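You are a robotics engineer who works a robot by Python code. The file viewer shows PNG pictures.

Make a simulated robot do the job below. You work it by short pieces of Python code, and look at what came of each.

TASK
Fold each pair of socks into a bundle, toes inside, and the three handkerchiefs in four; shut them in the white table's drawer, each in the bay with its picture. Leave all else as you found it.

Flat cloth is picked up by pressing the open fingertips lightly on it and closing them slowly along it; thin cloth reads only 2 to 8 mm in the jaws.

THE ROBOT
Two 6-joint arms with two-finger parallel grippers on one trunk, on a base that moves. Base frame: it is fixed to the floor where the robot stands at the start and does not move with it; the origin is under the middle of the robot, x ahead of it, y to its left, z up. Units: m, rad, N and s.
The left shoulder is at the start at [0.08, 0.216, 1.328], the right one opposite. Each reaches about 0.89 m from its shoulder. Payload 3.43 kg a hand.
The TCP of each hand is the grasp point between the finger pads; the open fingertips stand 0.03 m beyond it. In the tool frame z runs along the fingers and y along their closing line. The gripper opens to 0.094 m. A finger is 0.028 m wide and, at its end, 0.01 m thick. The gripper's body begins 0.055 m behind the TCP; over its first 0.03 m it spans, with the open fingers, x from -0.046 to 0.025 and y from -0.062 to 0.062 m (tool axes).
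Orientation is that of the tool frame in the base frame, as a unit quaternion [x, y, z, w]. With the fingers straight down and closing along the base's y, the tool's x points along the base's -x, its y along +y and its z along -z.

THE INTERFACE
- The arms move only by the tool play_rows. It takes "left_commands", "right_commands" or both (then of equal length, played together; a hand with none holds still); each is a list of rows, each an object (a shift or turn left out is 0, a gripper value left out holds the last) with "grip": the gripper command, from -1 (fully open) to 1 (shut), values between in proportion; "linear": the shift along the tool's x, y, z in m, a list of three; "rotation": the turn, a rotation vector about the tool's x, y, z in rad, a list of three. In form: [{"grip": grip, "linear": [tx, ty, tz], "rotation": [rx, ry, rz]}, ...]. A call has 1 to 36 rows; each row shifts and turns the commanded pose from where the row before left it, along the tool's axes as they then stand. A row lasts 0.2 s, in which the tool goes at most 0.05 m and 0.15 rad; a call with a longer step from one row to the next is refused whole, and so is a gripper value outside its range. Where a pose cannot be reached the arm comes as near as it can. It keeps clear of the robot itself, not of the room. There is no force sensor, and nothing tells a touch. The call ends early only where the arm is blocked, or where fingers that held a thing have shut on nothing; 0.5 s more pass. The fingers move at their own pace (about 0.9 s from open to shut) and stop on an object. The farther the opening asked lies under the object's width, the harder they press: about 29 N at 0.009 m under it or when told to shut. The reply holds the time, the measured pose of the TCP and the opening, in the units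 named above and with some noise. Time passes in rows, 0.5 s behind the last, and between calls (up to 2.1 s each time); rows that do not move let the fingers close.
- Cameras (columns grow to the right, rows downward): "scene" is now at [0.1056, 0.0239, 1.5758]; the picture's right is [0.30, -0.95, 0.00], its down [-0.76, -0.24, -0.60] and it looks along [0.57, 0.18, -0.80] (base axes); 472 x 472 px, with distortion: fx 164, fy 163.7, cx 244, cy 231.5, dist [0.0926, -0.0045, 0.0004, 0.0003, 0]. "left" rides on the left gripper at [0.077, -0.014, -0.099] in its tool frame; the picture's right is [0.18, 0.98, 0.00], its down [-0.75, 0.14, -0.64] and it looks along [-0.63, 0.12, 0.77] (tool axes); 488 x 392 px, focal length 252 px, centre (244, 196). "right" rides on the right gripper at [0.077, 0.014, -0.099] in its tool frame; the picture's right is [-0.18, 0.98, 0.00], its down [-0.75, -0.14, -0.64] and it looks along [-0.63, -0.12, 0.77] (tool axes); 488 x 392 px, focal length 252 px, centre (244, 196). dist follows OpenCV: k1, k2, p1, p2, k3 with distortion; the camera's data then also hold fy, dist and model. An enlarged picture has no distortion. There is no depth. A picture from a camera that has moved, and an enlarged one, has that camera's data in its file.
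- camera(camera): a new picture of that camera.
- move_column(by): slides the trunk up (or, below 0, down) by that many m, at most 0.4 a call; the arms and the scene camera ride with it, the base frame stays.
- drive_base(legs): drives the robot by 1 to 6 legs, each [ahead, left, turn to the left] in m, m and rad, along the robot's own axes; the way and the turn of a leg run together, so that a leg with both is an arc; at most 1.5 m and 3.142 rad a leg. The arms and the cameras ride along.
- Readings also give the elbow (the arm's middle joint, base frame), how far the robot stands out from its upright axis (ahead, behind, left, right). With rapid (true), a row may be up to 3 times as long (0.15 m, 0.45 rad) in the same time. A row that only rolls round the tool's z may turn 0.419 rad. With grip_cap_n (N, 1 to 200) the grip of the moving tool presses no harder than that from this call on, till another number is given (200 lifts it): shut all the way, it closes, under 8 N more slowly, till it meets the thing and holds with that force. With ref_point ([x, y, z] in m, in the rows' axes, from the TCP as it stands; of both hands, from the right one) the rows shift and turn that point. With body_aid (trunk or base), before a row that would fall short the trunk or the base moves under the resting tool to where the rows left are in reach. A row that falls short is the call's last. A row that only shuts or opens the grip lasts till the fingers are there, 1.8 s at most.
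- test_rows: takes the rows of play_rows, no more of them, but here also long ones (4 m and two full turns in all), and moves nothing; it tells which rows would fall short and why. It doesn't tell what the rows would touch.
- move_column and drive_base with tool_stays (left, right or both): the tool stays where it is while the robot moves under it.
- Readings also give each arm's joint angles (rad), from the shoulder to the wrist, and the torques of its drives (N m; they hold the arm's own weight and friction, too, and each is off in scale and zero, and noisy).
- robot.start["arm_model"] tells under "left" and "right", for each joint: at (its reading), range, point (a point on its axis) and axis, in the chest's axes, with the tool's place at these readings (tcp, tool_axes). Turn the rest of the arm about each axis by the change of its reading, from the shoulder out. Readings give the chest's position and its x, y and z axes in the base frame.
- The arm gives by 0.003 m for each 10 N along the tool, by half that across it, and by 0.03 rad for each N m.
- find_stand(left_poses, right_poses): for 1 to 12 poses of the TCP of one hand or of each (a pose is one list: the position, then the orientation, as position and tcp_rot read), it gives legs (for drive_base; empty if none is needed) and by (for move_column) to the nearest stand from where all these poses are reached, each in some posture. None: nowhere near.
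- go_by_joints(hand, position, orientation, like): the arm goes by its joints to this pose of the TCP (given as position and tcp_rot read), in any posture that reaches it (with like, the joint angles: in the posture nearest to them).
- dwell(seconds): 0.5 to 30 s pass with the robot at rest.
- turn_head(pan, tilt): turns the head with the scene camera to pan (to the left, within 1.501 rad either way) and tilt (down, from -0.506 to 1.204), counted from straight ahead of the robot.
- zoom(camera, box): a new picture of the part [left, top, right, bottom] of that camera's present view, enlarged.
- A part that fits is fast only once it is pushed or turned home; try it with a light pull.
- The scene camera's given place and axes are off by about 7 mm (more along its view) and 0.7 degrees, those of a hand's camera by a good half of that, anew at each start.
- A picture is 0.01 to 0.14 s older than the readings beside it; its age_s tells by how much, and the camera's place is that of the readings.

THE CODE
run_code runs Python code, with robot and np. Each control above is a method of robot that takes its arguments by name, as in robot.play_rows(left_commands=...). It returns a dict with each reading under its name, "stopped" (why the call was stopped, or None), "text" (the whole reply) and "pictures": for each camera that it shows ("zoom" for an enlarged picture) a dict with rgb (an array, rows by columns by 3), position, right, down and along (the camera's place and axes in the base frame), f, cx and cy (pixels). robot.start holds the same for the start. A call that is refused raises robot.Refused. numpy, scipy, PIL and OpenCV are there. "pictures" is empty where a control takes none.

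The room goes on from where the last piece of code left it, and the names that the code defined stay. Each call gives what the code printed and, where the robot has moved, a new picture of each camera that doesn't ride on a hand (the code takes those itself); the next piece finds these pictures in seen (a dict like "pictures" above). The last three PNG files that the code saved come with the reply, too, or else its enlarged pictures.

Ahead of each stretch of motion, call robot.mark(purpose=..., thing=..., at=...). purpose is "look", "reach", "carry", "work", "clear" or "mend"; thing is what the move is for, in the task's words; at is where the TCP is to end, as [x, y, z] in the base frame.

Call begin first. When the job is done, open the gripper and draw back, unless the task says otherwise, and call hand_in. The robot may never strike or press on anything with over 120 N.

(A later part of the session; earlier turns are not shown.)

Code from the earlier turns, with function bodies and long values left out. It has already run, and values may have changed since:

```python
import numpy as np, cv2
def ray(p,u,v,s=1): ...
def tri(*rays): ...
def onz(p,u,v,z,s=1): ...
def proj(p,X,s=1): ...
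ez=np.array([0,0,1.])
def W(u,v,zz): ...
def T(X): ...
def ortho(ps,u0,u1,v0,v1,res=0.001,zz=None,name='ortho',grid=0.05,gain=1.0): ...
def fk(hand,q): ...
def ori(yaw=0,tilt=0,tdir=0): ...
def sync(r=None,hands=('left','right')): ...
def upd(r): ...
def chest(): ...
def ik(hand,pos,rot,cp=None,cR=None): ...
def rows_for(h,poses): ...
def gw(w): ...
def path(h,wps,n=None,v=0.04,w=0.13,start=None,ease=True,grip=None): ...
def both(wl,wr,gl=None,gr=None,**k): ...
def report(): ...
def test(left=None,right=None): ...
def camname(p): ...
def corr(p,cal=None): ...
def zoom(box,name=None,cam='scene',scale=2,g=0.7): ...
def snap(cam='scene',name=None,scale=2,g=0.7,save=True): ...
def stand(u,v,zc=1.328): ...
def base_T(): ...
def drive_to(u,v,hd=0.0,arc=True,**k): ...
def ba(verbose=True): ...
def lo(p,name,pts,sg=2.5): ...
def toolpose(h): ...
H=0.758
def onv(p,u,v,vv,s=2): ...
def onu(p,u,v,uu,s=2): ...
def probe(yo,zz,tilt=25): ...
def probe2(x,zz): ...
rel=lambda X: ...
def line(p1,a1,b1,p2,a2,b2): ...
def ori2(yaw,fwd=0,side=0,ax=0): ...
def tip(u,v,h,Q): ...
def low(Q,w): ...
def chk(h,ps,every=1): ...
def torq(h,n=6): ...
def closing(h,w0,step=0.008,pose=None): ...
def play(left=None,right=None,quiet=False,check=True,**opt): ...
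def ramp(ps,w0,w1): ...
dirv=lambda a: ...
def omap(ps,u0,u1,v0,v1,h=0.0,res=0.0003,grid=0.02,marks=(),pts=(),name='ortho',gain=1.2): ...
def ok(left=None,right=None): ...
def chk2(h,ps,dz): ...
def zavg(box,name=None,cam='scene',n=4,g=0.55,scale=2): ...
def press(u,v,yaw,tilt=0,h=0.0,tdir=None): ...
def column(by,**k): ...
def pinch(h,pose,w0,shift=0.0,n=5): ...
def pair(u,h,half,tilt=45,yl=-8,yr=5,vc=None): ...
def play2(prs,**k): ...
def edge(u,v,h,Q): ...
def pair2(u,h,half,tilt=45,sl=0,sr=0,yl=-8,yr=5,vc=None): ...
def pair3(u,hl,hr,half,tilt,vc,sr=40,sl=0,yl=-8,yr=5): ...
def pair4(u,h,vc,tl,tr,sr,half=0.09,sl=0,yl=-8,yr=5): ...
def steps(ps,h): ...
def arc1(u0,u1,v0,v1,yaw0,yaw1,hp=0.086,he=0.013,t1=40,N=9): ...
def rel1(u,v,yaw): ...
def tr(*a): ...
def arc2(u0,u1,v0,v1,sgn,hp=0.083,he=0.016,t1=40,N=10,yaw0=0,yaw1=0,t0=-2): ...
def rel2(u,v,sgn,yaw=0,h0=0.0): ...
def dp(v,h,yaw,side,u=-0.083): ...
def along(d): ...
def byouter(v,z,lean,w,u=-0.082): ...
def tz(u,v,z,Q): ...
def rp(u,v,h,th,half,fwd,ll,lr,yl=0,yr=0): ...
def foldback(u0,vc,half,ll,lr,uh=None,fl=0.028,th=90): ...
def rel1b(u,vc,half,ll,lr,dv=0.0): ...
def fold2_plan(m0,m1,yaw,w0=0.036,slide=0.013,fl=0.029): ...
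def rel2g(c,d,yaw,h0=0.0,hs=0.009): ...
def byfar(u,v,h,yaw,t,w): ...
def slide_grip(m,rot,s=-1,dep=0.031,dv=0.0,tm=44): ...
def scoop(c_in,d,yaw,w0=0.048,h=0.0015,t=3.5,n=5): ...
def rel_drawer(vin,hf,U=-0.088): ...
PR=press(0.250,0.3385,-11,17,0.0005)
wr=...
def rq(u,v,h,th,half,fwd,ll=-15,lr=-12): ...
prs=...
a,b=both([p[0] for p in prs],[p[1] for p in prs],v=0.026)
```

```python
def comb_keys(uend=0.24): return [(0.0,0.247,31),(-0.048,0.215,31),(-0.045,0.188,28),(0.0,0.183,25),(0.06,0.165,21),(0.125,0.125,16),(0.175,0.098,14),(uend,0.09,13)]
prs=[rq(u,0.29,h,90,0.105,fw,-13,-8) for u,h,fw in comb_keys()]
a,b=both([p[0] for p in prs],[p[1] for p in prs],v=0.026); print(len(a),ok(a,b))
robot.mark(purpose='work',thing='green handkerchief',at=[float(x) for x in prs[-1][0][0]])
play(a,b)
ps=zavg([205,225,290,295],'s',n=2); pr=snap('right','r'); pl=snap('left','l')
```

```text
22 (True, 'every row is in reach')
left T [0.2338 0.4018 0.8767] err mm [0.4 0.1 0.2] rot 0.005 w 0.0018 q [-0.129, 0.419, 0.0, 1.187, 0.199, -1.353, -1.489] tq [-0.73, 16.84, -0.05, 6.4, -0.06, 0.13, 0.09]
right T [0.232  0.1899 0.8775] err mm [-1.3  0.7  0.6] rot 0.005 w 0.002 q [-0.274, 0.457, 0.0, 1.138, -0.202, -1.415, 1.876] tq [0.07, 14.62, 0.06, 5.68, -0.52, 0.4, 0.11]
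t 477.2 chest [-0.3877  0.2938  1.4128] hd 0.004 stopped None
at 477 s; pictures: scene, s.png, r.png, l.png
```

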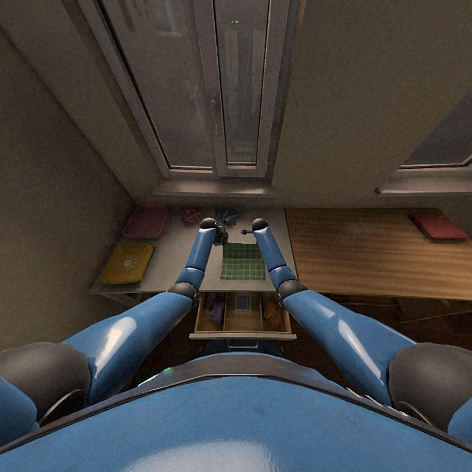

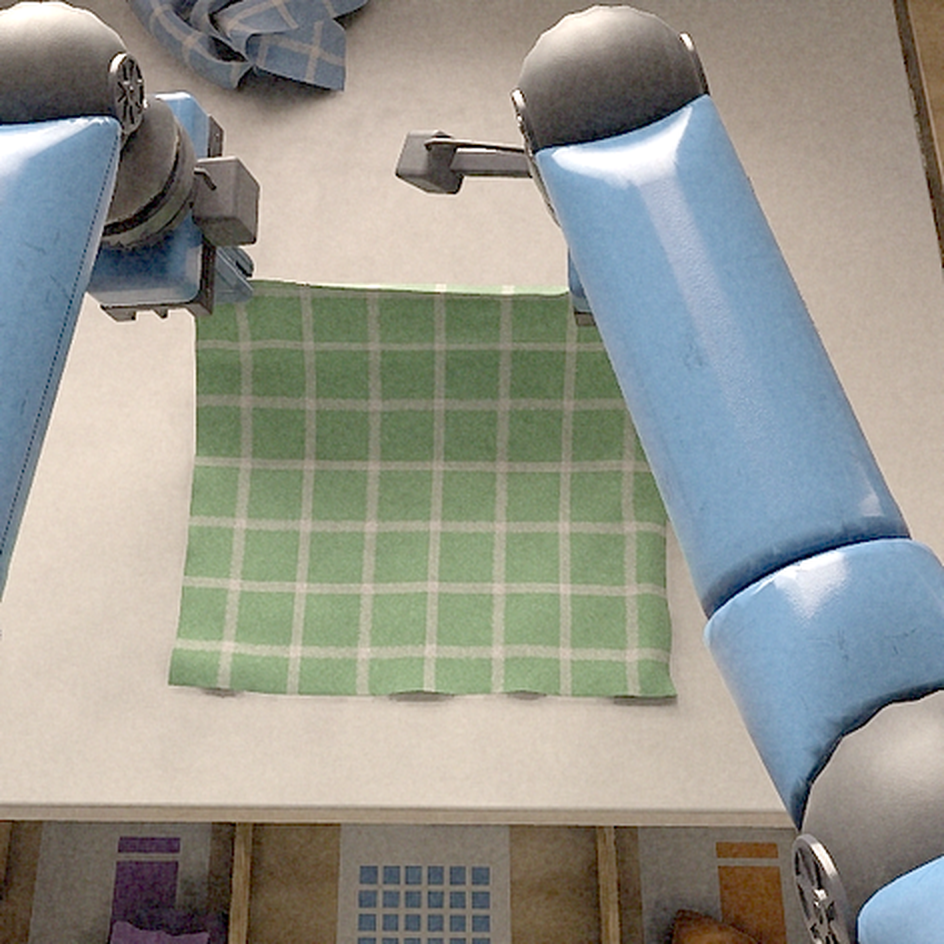

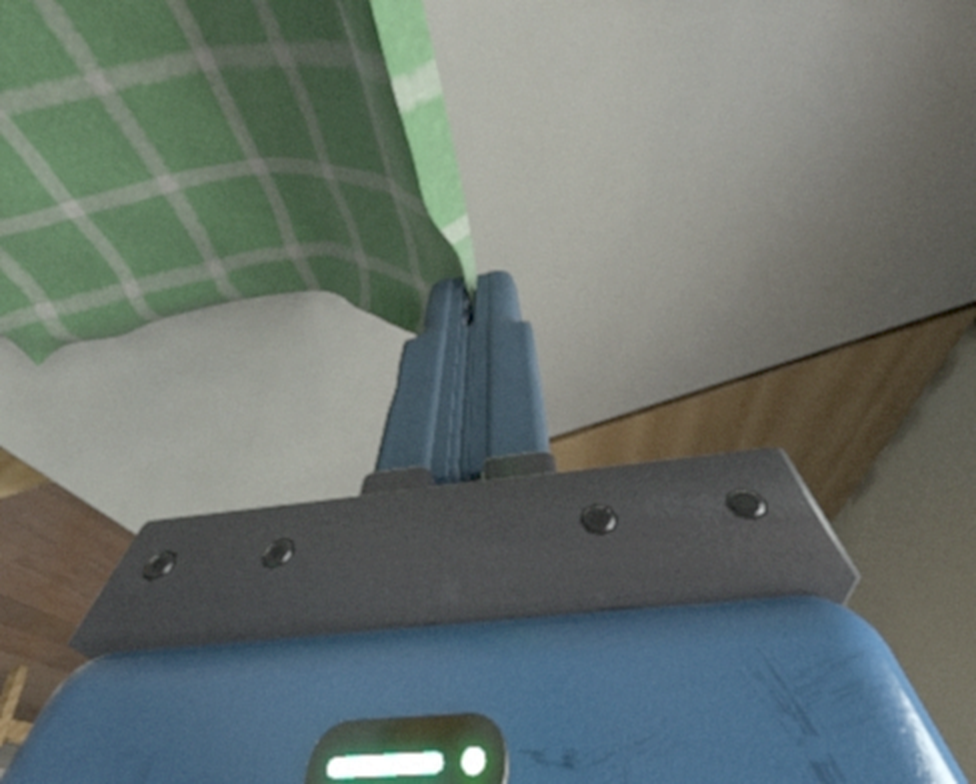

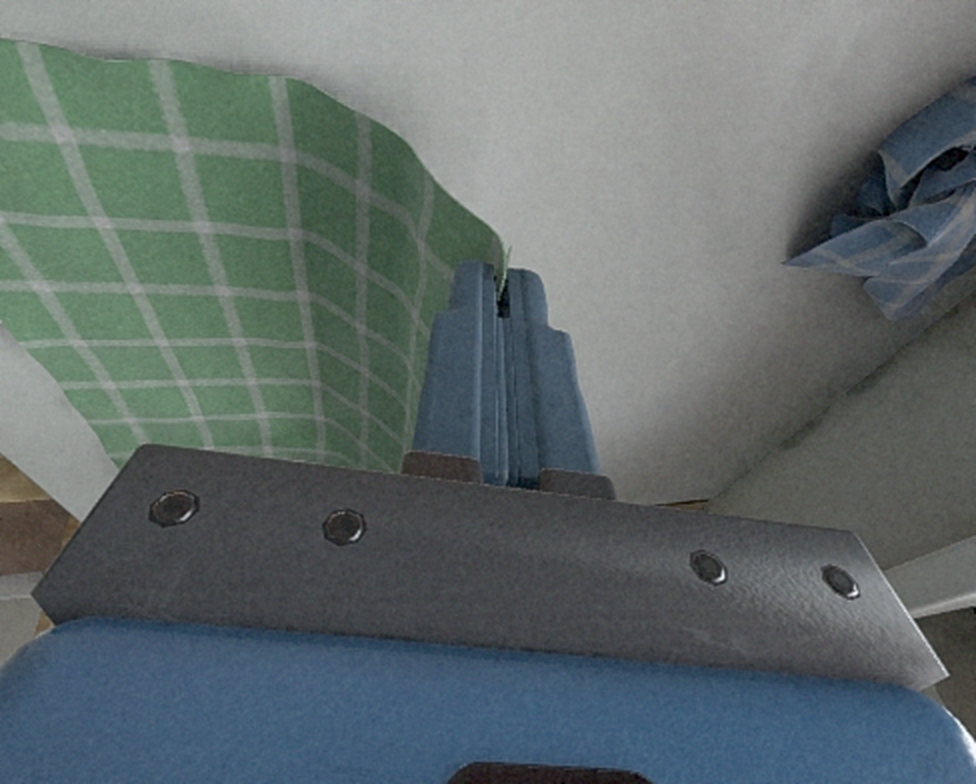

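```python
NL=T(onz(ps,169,685,H+0.002,2))[:2]; NR=T(onz(ps,677,696,H+0.002,2))[:2]; print(NL,NR, T(onz(pl,511,245,H+0.092,2)))
def fold1(NL,NR,half,ll,lr,y,fl=0.025,voff=0.0):
    m=(NL+NR)/2; e=(NL-NR)/np.linalg.norm(NL-NR); th=np.degrees(np.arctan2(e[1],e[0])); nrm=np.array([e[1],-e[0]]); m=m+voff*e
    def P(s,h,fw,k=1): c=m+s*nrm; return rp(c[0],c[1],h,th,half,fw,ll*k,lr*k,y,y)
    k=[(0.1615,0.09,13),(0.1265,0.089,16),(0.0885,0.079,21),(0.0545,0.056,28),(fl+0.006,0.03,35),(fl,0.014,40)]
    arc=[P(s,h,fw,1-0.06*i) for i,(s,h,fw) in enumerate(k)]
    s=[(0,0.017,33,0.03,0.65),(0,0.017,26,None,0.5),(0.001,0.014,18,None,0.35),(0.001,0.0105,10,None,0.2),(-0.008,0.008,4,None,0),(-0.022,0.0075,0,None,0),(-0.033,0.0075,0,None,0)]+[(-0.033,0.002,0,None,0)]*5+[(-0.033,0.016,0,None,0)]
    ra=[];rb=[]
    for ds,h,t,w,kk in s:
        L,Rr=P(fl+ds,h,t,kk); g=None if w is None else gw(w); ra.append([*L,g]); rb.append([*Rr,g])
    return arc,ra,rb
arc,ra,rb=fold1(NL,NR,0.105,-13,-8,-180)
a,b=both([p[0] for p in arc],[p[1] for p in arc],v=0.022)
print(len(a),steps(a+ra,'left'),steps(b+rb,'right'),ok(a+ra,b+rb))
robot.mark(purpose='work',thing='green handkerchief',at=[float(x) for x in arc[-1][0][0]])
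play(a,b)
ps=zavg([205,230,290,300],'s',n=2); pr=snap('right','r'); pl=snap('left','l')
```

```text
[0.0571 0.4174] [0.054 0.164] [0.2403 0.42   0.85  ]
11 (np.float64(0.020582977107233693), 0.14370782908357313) (np.float64(0.020871803045918673), 0.1411858741983849) (True, 'every row is in reach')
left T [0.064  0.3997 0.7936] err mm [ 1.2 -0.7 -1.1] rot 0.002 w 0.0018 q [-0.309, -0.236, 0.0, 1.595, -0.052, -0.646, -1.306] tq [-0.66, 3.79, -0.05, 7.11, -0.19, 0.74, 0.08]
right T [0.0604 0.1889 0.7946] err mm [ 0.3  0.3 -0.3] rot 0.001 w 0.002 q [-0.506, -0.195, 0.0, 1.567, -0.559, -0.869, 2.388] tq [0.48, 3.46, -0.12, 6.09, -0.52, 0.5, 0.05]
t 479.9 chest [-0.3868  0.2938  1.4128] hd 0.004 stopped None
at 480 s; pictures: scene, s.png, r.png, l.png
```

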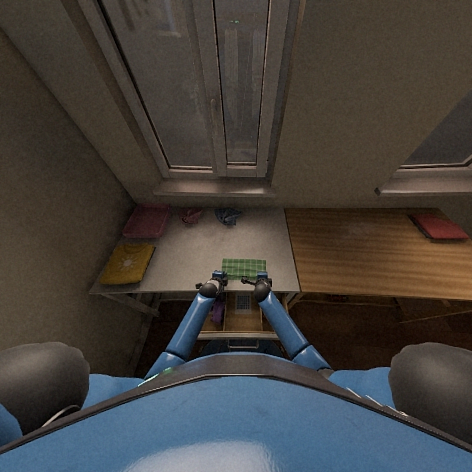

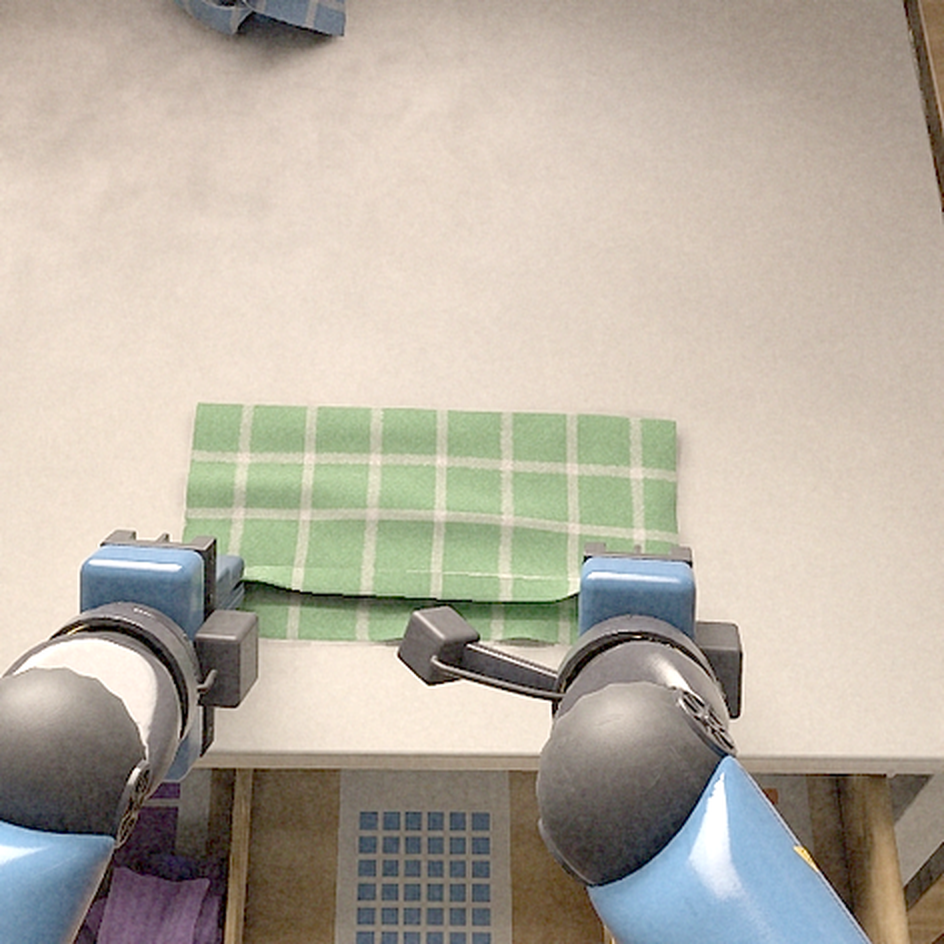

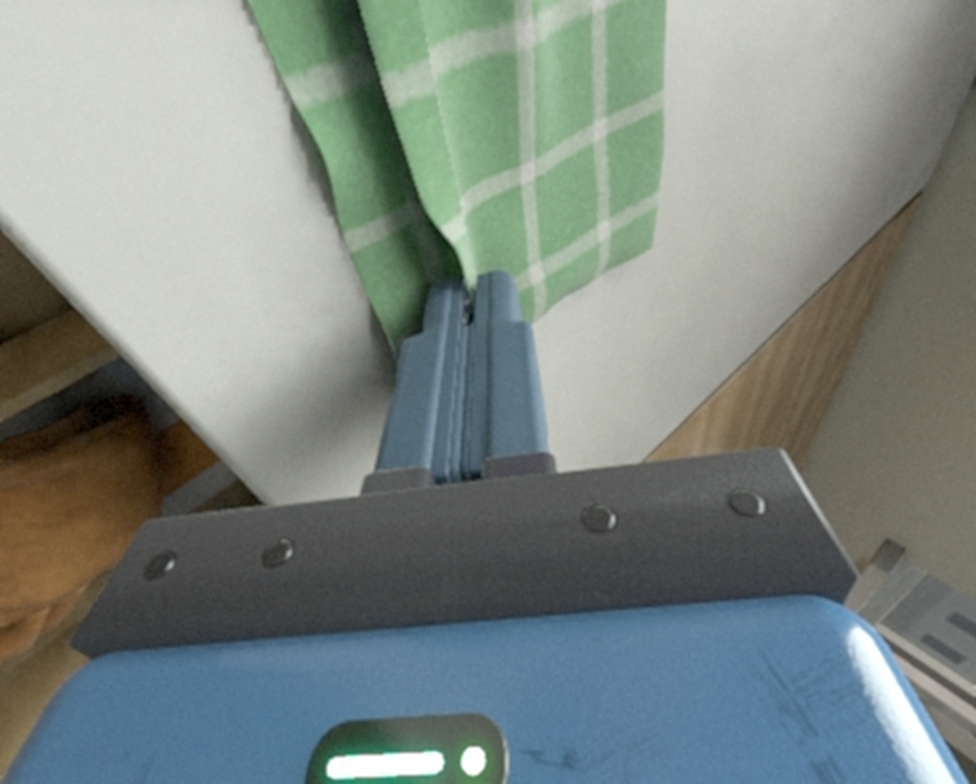

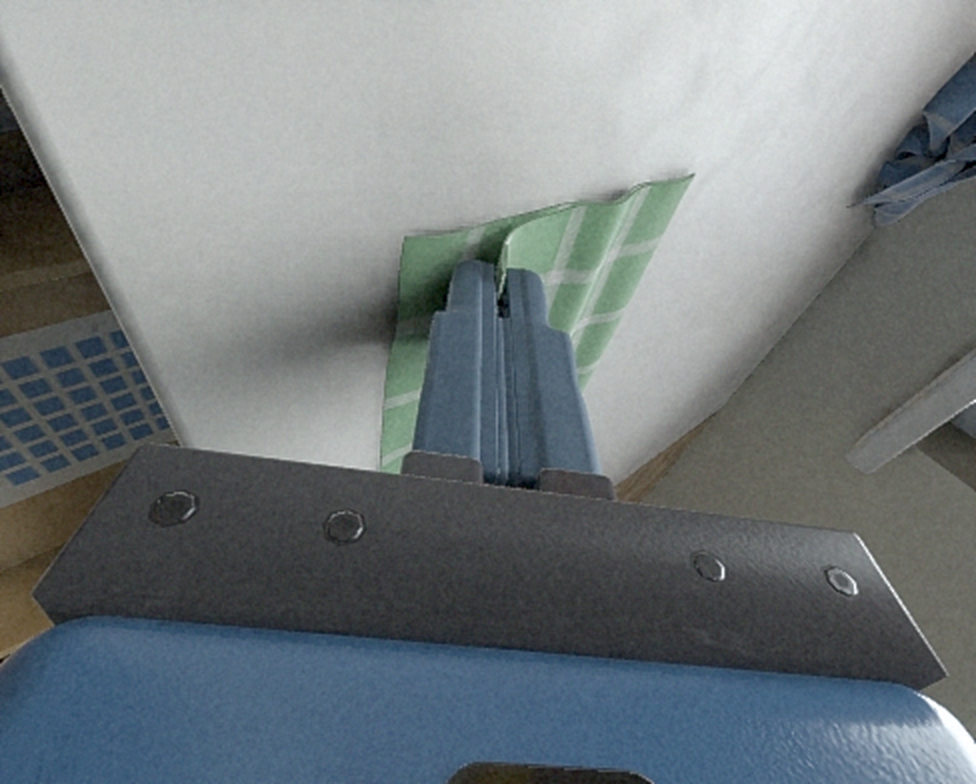

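```python
a=ra+path('left',[tip(0.05,0.43,0.055,ori(-75,4,0)),tip(0.09,0.56,0.11,ori(0,18,0))],n=13,start=tuple(ra[-1][:2]),grip=gw(0.036))
b=rb+path('right',[tip(0.055,0.195,0.05,ori(-75,2,0)),tip(0.105,0.30,0.06,ori(0,2,-90))],n=13,start=tuple(rb[-1][:2]),grip=gw(0.04))
print(len(a),steps(a,'left'),steps(b,'right'),ok(a,b))
robot.mark(purpose='clear',thing='green handkerchief',at=[float(x) for x in rb[-1][0]])
play(a[:len(ra)+1],b[:len(ra)+1],quiet=True)
robot.mark(purpose='reach',thing='green handkerchief',at=[float(x) for x in b[-1][0]])
play(a[len(ra)+1:],b[len(ra)+1:])
ps=zavg([205,235,290,300],'s',n=2); pr=snap('right','r')
```

```text
26 (np.float64(0.02592073050001353), 0.14370782908357313) (np.float64(0.01959176825531062), 0.1411858741983849) (True, 'every row is in reach')
left T [0.0811 0.5597 0.8962] err mm [ 0.4 -0.3 -0.3] rot 0.002 w 0.0358 q [0.148, -0.065, 0.0, 1.885, 0.047, -1.513, -0.148] tq [-1.17, 7.13, -0.04, 7.03, -0.08, 0.36, 0.01]
right T [0.1043 0.3015 0.8481] err mm [-0.7  0.5  0.1] rot 0.004 w 0.04 q [-0.508, 0.33, 0.0, 1.265, -0.033, -1.614, 0.508] tq [-0.03, 11.68, 0.01, 5.71, 0.02, 0.11, 0.05]
t 486.4 chest [-0.3871  0.2936  1.4128] hd 0.004 stopped None
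at 486 s; pictures: scene, s.png, r.png
```

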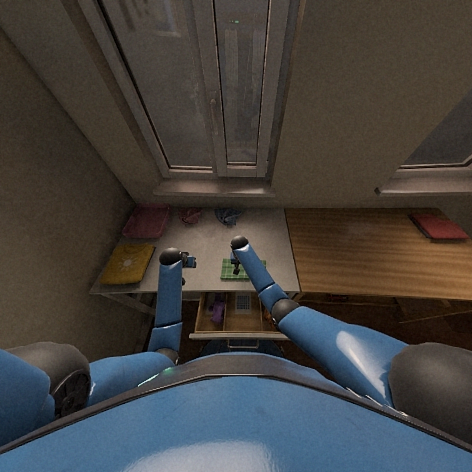

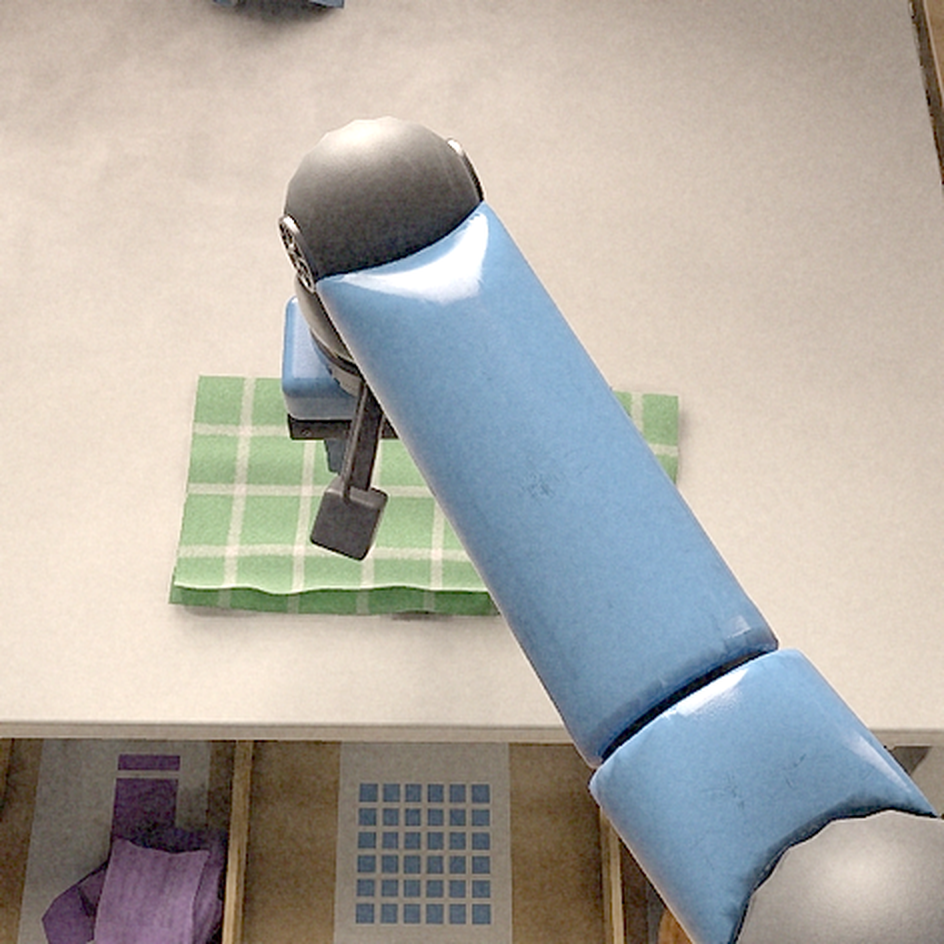

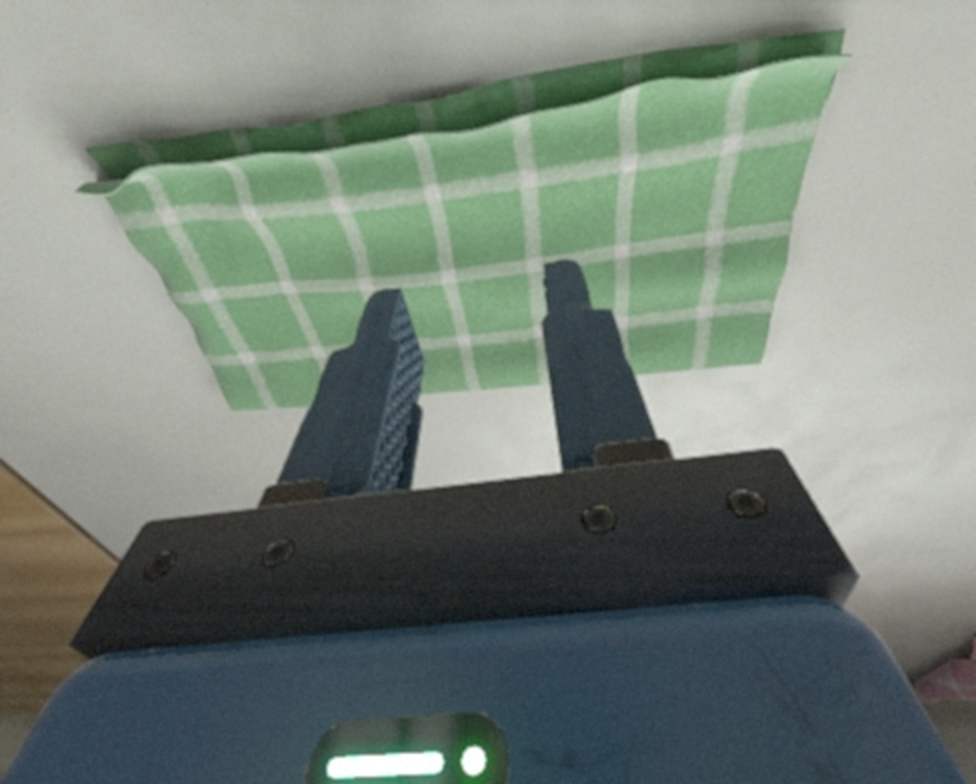

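```python
report()
```

```text
left T [0.0811 0.5597 0.8962] err mm [ 0.4 -0.3 -0.3] rot 0.002 w 0.0358 q [0.148, -0.065, 0.0, 1.885, 0.047, -1.513, -0.148] tq [-1.17, 7.13, -0.04, 7.03, -0.08, 0.36, 0.01]
right T [0.1043 0.3015 0.8481] err mm [-0.7  0.5  0.1] rot 0.004 w 0.04 q [-0.508, 0.33, 0.0, 1.265, -0.033, -1.614, 0.508] tq [-0.03, 11.68, 0.01, 5.71, 0.02, 0.11, 0.05]
t 486.4 chest [-0.3871  0.2936  1.4128] hd 0.004 stopped None
at 486 s; pictures: none, as the robot has not moved
```

```python
ps=zavg([205,230,290,300],'work')
pr=snap('right'); pl=snap('left')
```

```text
at 486 s; pictures: work.png, right.png, left.png
```

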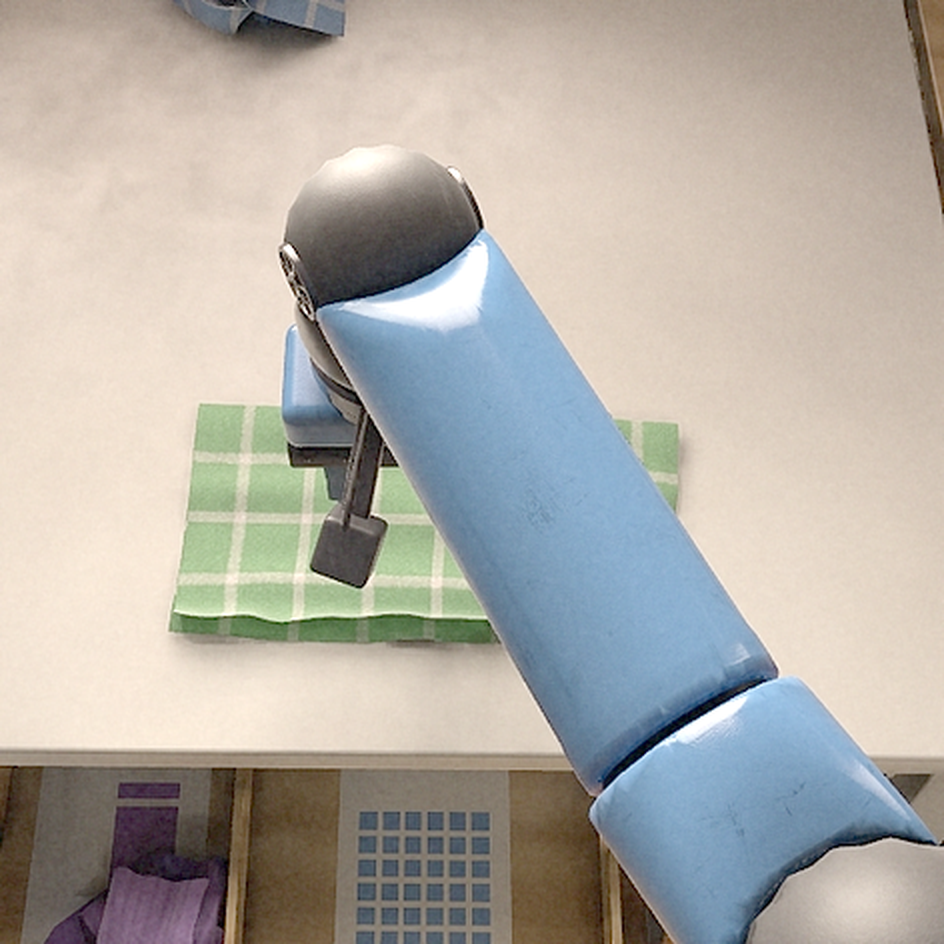

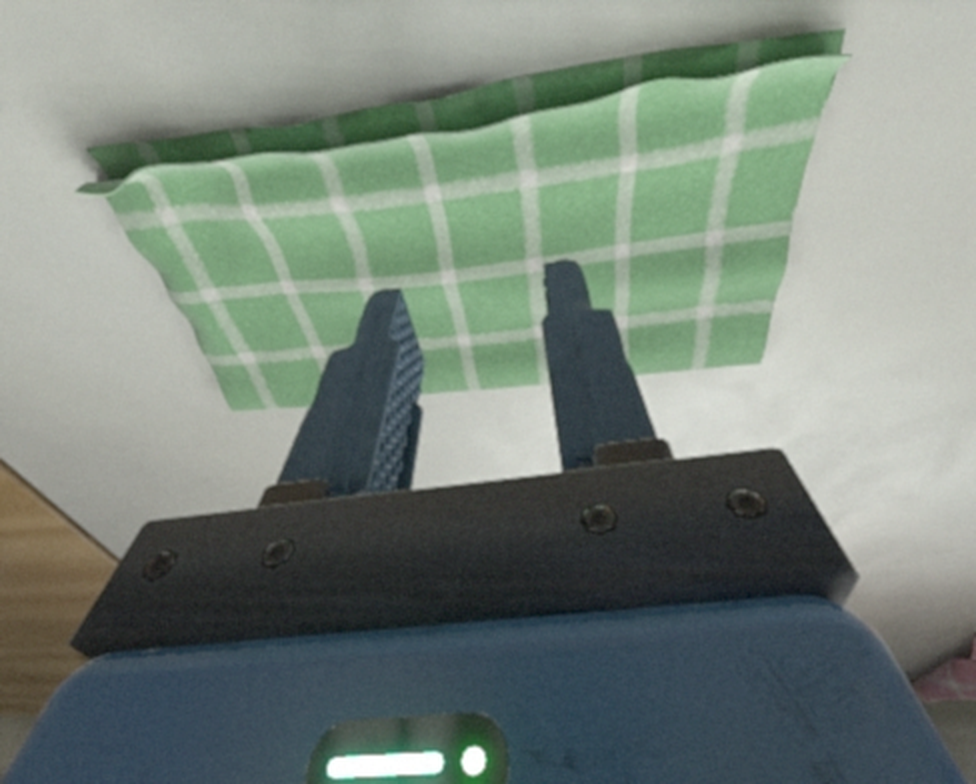

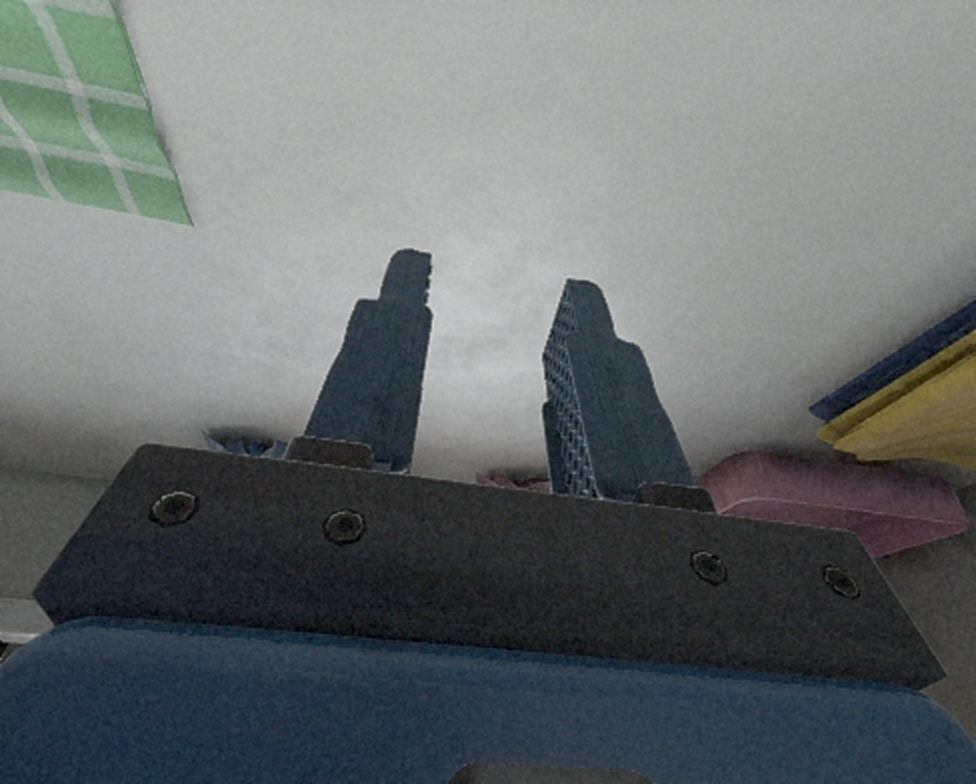

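```python
C={k:T(onz(pr,x,y,H+0.002,2))[:2] for k,(x,y) in dict(NL=(843,30),FL_=(762,362),NR=(87,149),FR=(230,409)).items()}
print(C)
print('scene',[T(onz(ps,x,y,H+0.002,2))[:2].round(4) for x,y in ((170,630),(199,404),(679,423))])
print('left',T(onz(pl,192,225,H+0.002,2)))
print('upper NL',tr((pr,849,56),(ps,174,611)),'lower NL',tr((pr,843,30),(ps,170,630)),'FL',tr((pr,762,362),(ps,199,404),(pl,192,225)),'FR',tr((pr,230,409),(ps,679,423)))
print('upper mid',tr((pr,526,118),(ps,367,619)), tr((pr,634,87),(ps,298,617)))
m0=(C['NL']+C['FL_'])/2; m1=(C['NR']+C['FR'])/2
print(m0,m1,np.linalg.norm(m0-m1))
P,A,c0,c1,d,az=fold2_plan(m0,m1,0)
print(ok(right=path('right',[tip(*c0,0.03,ori(0,2,az)),P])))
chk('right',[P]+A,2)
```

```text
{'NL': array([0.0576, 0.4158]), 'FL_': array([0.1815, 0.4126]), 'NR': array([0.0482, 0.1654]), 'FR': array([0.1722, 0.1528])}
scene [array([0.0575, 0.4168]), array([0.1825, 0.4126]), array([0.174 , 0.1542])]
left [0.1831 0.413  0.76  ]
upper NL (array([0.063, 0.414, 0.77 ]), 0.0004) lower NL (array([0.058, 0.417, 0.758]), 0.0002) FL (array([0.183, 0.413, 0.76 ]), 0.0006) FR (array([0.172, 0.154, 0.761]), 0.001)
upper mid (array([0.066, 0.319, 0.754]), 0.0006) (array([0.059, 0.352, 0.776]), 0.0001)
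[0.1196 0.4142] [0.1102 0.1591] 0.2552819109927506
(True, 'every row is in reach')
0 [0.119 0.401 0.789] [-0.66  0.74  0.36  0.03 -1.12 -0.67] 0.682 el [-0.09  0.24  1.17]
2 [0.118 0.379 0.839] [-0.59  0.47  1.01 -0.06 -1.44 -0.59] 0.631 el [-0.14  0.19  1.11]
4 [0.116 0.325 0.867] [-0.45  0.32  1.33 -0.18 -1.55 -0.46] 0.581 el [-0.17  0.14  1.08]
6 [0.114 0.259 0.868] [-0.25  0.21  1.46 -0.35 -1.56 -0.27] 0.557 el [-0.2   0.11  1.07]
8 [0.112 0.205 0.843] [-0.05  0.17  1.38 -0.52 -1.51 -0.04] 0.571 el [-0.21  0.08  1.06]
10 [0.111 0.182 0.797] [ 0.07  0.22  1.11 -0.71 -1.4   0.22] 0.617 el [-0.19  0.07  1.07]
at 486 s; pictures: scene
```

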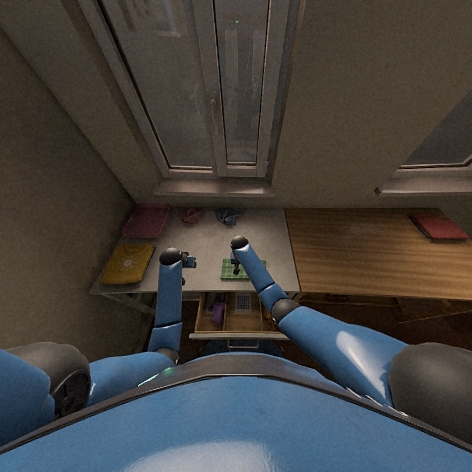

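```python
def fold2b(m0,m1,enc=0.035,w0=0.04,fl=None):
    d=(m1-m0)/np.linalg.norm(m1-m0); az=np.degrees(np.arctan2(d[1],d[0])); yaw=az+90
    c_in=m0+d*enc
    app,rows,P=scoop(c_in,d,yaw,w0=w0,h=0.001,t=2,n=4)
    c0=c_in-d*0.0055; c1=m1-d*(enc-0.003 if fl is None else fl)
    A=[]; N=10
    for i in range(1,N+1):
        f=i/N; a=np.pi*f; c=(c0+c1)/2+(c0-c1)/2*np.cos(a); h=0.003+0.013*f+0.072*max(np.sin(a),0)**0.95
        A.append(tip(*c,h,ori(yaw,-2+42*f**1.2,az+180)))
    return app,rows,A,c0,c1,d,yaw
app,rows,A,c0,c1,d,yaw=fold2b(m0,m1)
print(c0,c1,yaw)
robot.mark(purpose='reach',thing='green handkerchief',at=list(rows[0][0]))
column(-0.085,tool_stays='both')
pa=path('right',[tip(0.117,0.375,0.042,ori(yaw,2,-90))]+app,v=0.035)
print(steps(pa+rows,'right'))
play(right=pa)
pr=snap('right'); f=omap([pr],0.03,0.2,0.33,0.46,0.002,marks=[(rows[0][:2],0.04)])
```

```text
[0.1185 0.3847] [0.1114 0.1911] -2.10172183513221
left T [0.0813 0.5598 0.8969] err mm [ 0.5 -0.2  0.4] rot 0.001 w 0.0358 q [0.148, -0.005, 0.0, 2.091, 0.049, -1.777, -0.136] tq [-0.79, 7.9, -0.07, 6.18, -0.01, 0.39, 0.04]
right T [0.105  0.3017 0.849 ] err mm [0.  0.7 1. ] rot 0.003 w 0.04 q [-0.508, 0.34, 0.0, 1.513, -0.033, -1.869, 0.501] tq [-0.44, 11.73, 0.02, 5.39, -0.04, 0.2, 0.04]
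t 488.2 chest [-0.3869  0.2938  1.3306] hd 0.004 stopped None
(np.float64(0.03198686451146672), 0.014475359044767343)
left T [0.0811 0.5595 0.8964] err mm [ 0.3 -0.5 -0.1] rot 0.003 w 0.0358 q [0.148, -0.005, 0.0, 2.089, 0.049, -1.775, -0.136] tq [-0.76, 8.43, -0.07, 6.34, 0.02, 0.31, 0.05]
right T [0.1187 0.4001 0.7949] err mm [-0.4 -0.2 -0.1] rot 0.004 w 0.04 q [-0.656, 0.546, 0.0, 1.014, -0.031, -1.581, 0.696] tq [-0.17, 14.86, -0.1, 5.73, 0.05, 0.15, -0.07]
t 489.7 chest [-0.3868  0.2935  1.3306] hd 0.004 stopped None
at 490 s; pictures: scene, right.png, ortho.png
```

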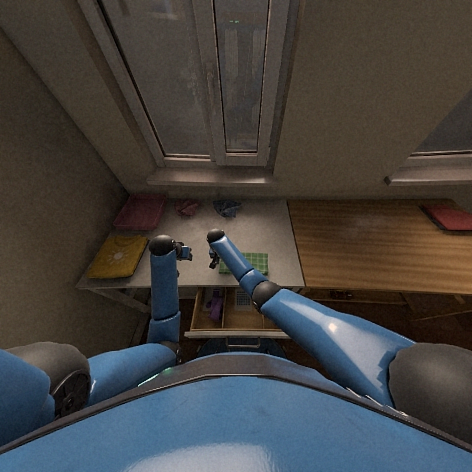

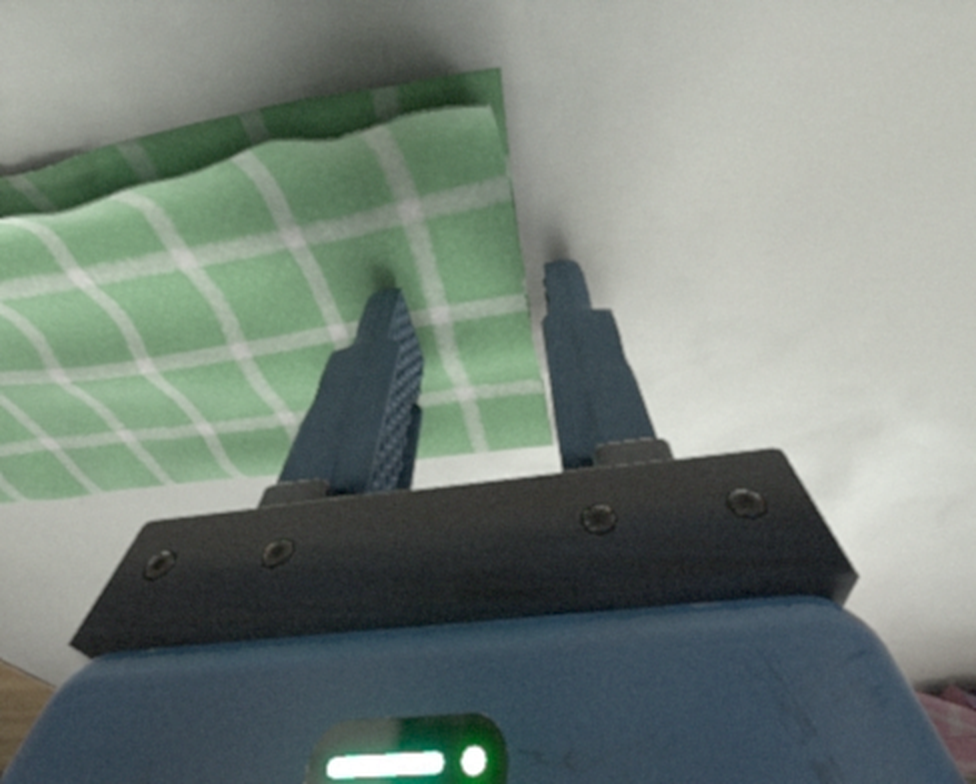

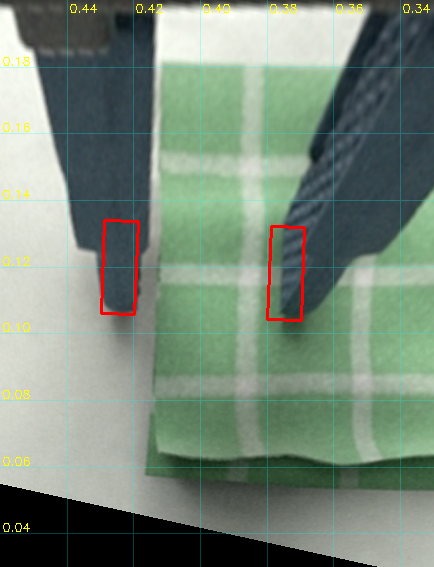

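```python
play(right=rows)
robot.mark(purpose='work',thing='green handkerchief',at=list(A[-1][0]))
pa=path('right',A,v=0.024)
print(len(pa),steps(pa,'right'))
k=len(pa)*2//5
play(right=pa[:k])
rest=pa[k:]
pr=snap('right'); pl=snap('left'); ps=zavg([200,235,285,305],'work')
```

```text
left T [0.0807 0.5597 0.8965] err mm [-0.  -0.3 -0. ] rot 0.001 w 0.0358 q [0.148, -0.005, 0.0, 2.089, 0.049, -1.775, -0.136] tq [-0.86, 8.53, -0.04, 6.47, -0.01, 0.28, 0.06]
right T [0.1182 0.3872 0.7912] err mm [-0.3  1.4  2.2] rot 0.010 w 0.0062 q [-0.637, 0.513, 0.0, 1.058, -0.031, -1.585, 0.675] tq [0.28, 12.13, -0.11, 3.97, -0.21, 0.0, -0.02]
t 491.5 chest [-0.3873  0.2938  1.3306] hd 0.004 stopped None
13 (np.float64(0.02413478030978263), 0.08207757637338953)
left T [0.081  0.5594 0.8966] err mm [ 0.2 -0.6  0.1] rot 0.001 w 0.0358 q [0.148, -0.005, 0.0, 2.089, 0.049, -1.775, -0.136] tq [-1.04, 8.06, -0.07, 6.52, -0.09, 0.32, 0.08]
right T [0.1147 0.3173 0.8632] err mm [-1.3  0.2  0.3] rot 0.008 w 0.0036 q [-0.442, 0.325, 0.0, 1.569, 0.173, -1.794, 0.525] tq [-0.47, 12.45, -0.26, 5.34, 0.12, 0.22, 0.07]
t 493.0 chest [-0.3872  0.2933  1.3306] hd 0.004 stopped None
at 493 s; pictures: scene, right.png, left.png, work.png
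```

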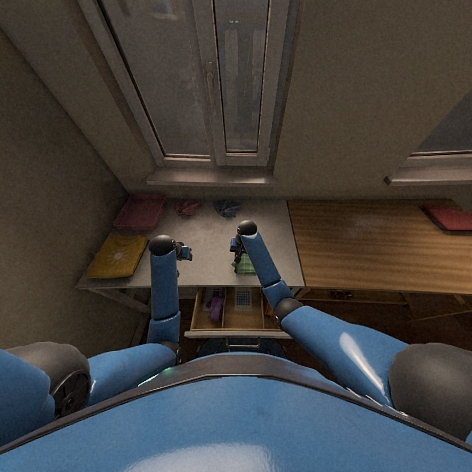

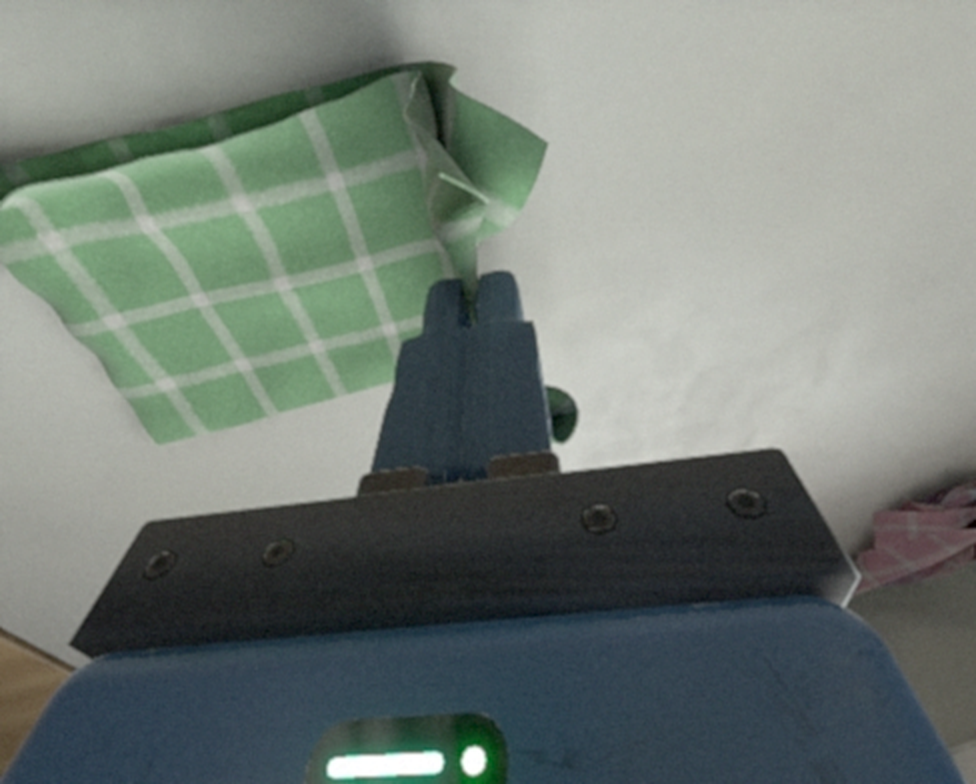

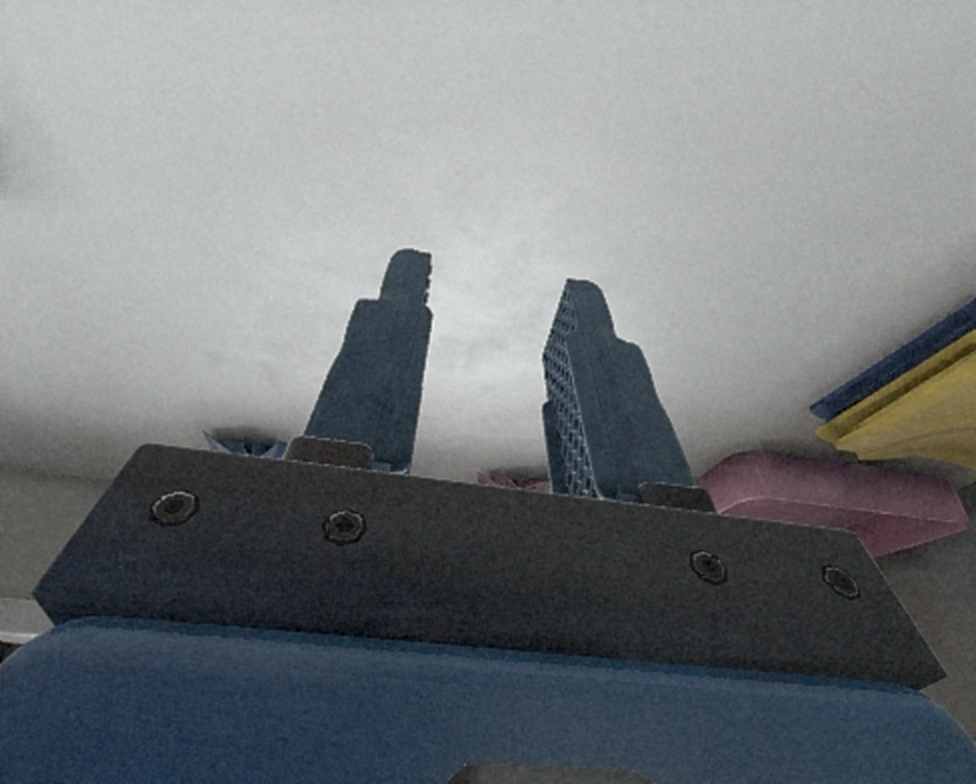

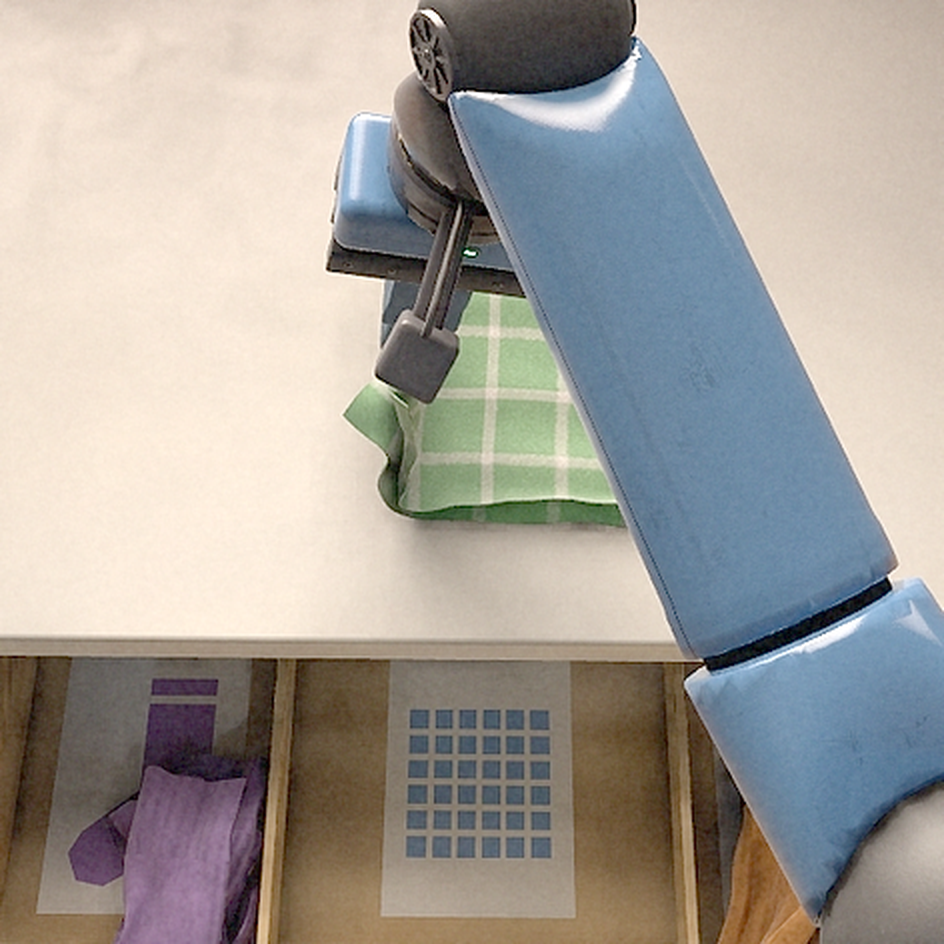

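```python
print(tr((pr,547,143),(ps,344,414)), tr((pr,454,66),(ps,392,512)))
z=zavg([190,20,320,170],'zr','right',n=2)
```

```text
(array([0.072, 0.349, 0.835]), 0.0) (array([0.059, 0.335, 0.761]), 0.0047)
at 493 s; pictures: zr.png
```

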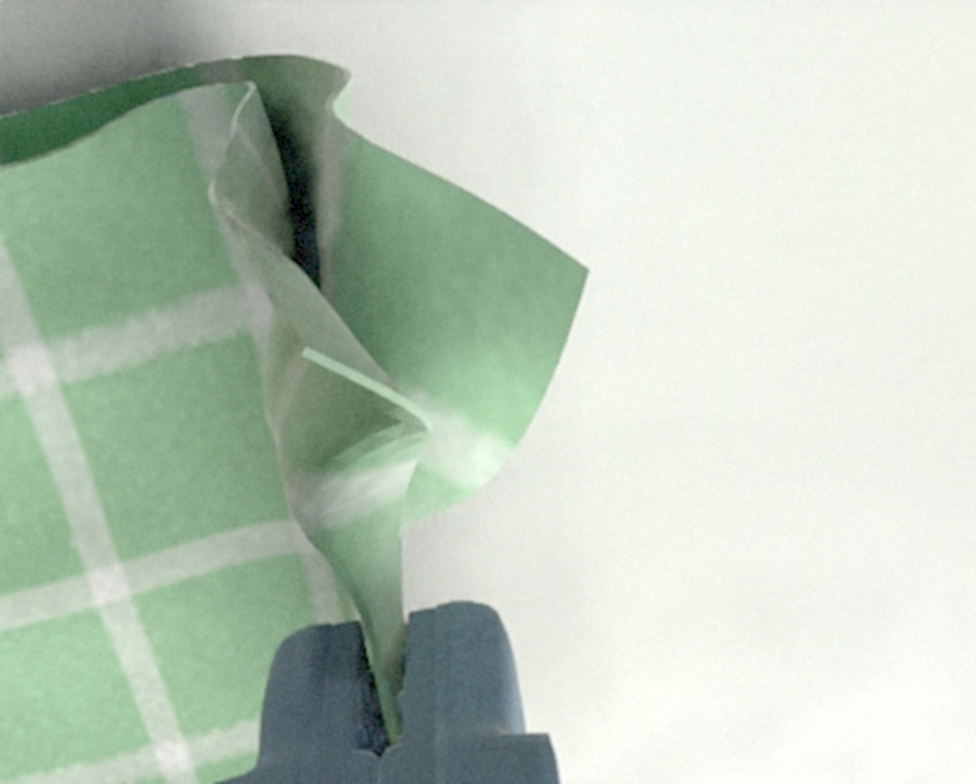

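```python
play(right=rest)
pr=snap('right'); ps=zavg([205,240,280,300],'work')
```

```text
left T [0.0811 0.5594 0.8962] err mm [ 0.4 -0.6 -0.3] rot 0.003 w 0.0358 q [0.147, -0.005, 0.0, 2.089, 0.047, -1.775, -0.136] tq [-0.91, 8.41, -0.12, 6.38, -0.02, 0.31, 0.05]
right T [0.1102 0.1716 0.7971] err mm [-0.5 -0.2  0.1] rot 0.008 w 0.0034 q [0.094, 0.157, 0.0, 1.457, 0.691, -1.634, -0.014] tq [-0.62, 8.68, 0.24, 5.46, 0.74, 0.17, 0.08]
t 495.0 chest [-0.3868  0.2937  1.3306] hd 0.004 stopped None
at 495 s; pictures: scene, right.png, work.png
```

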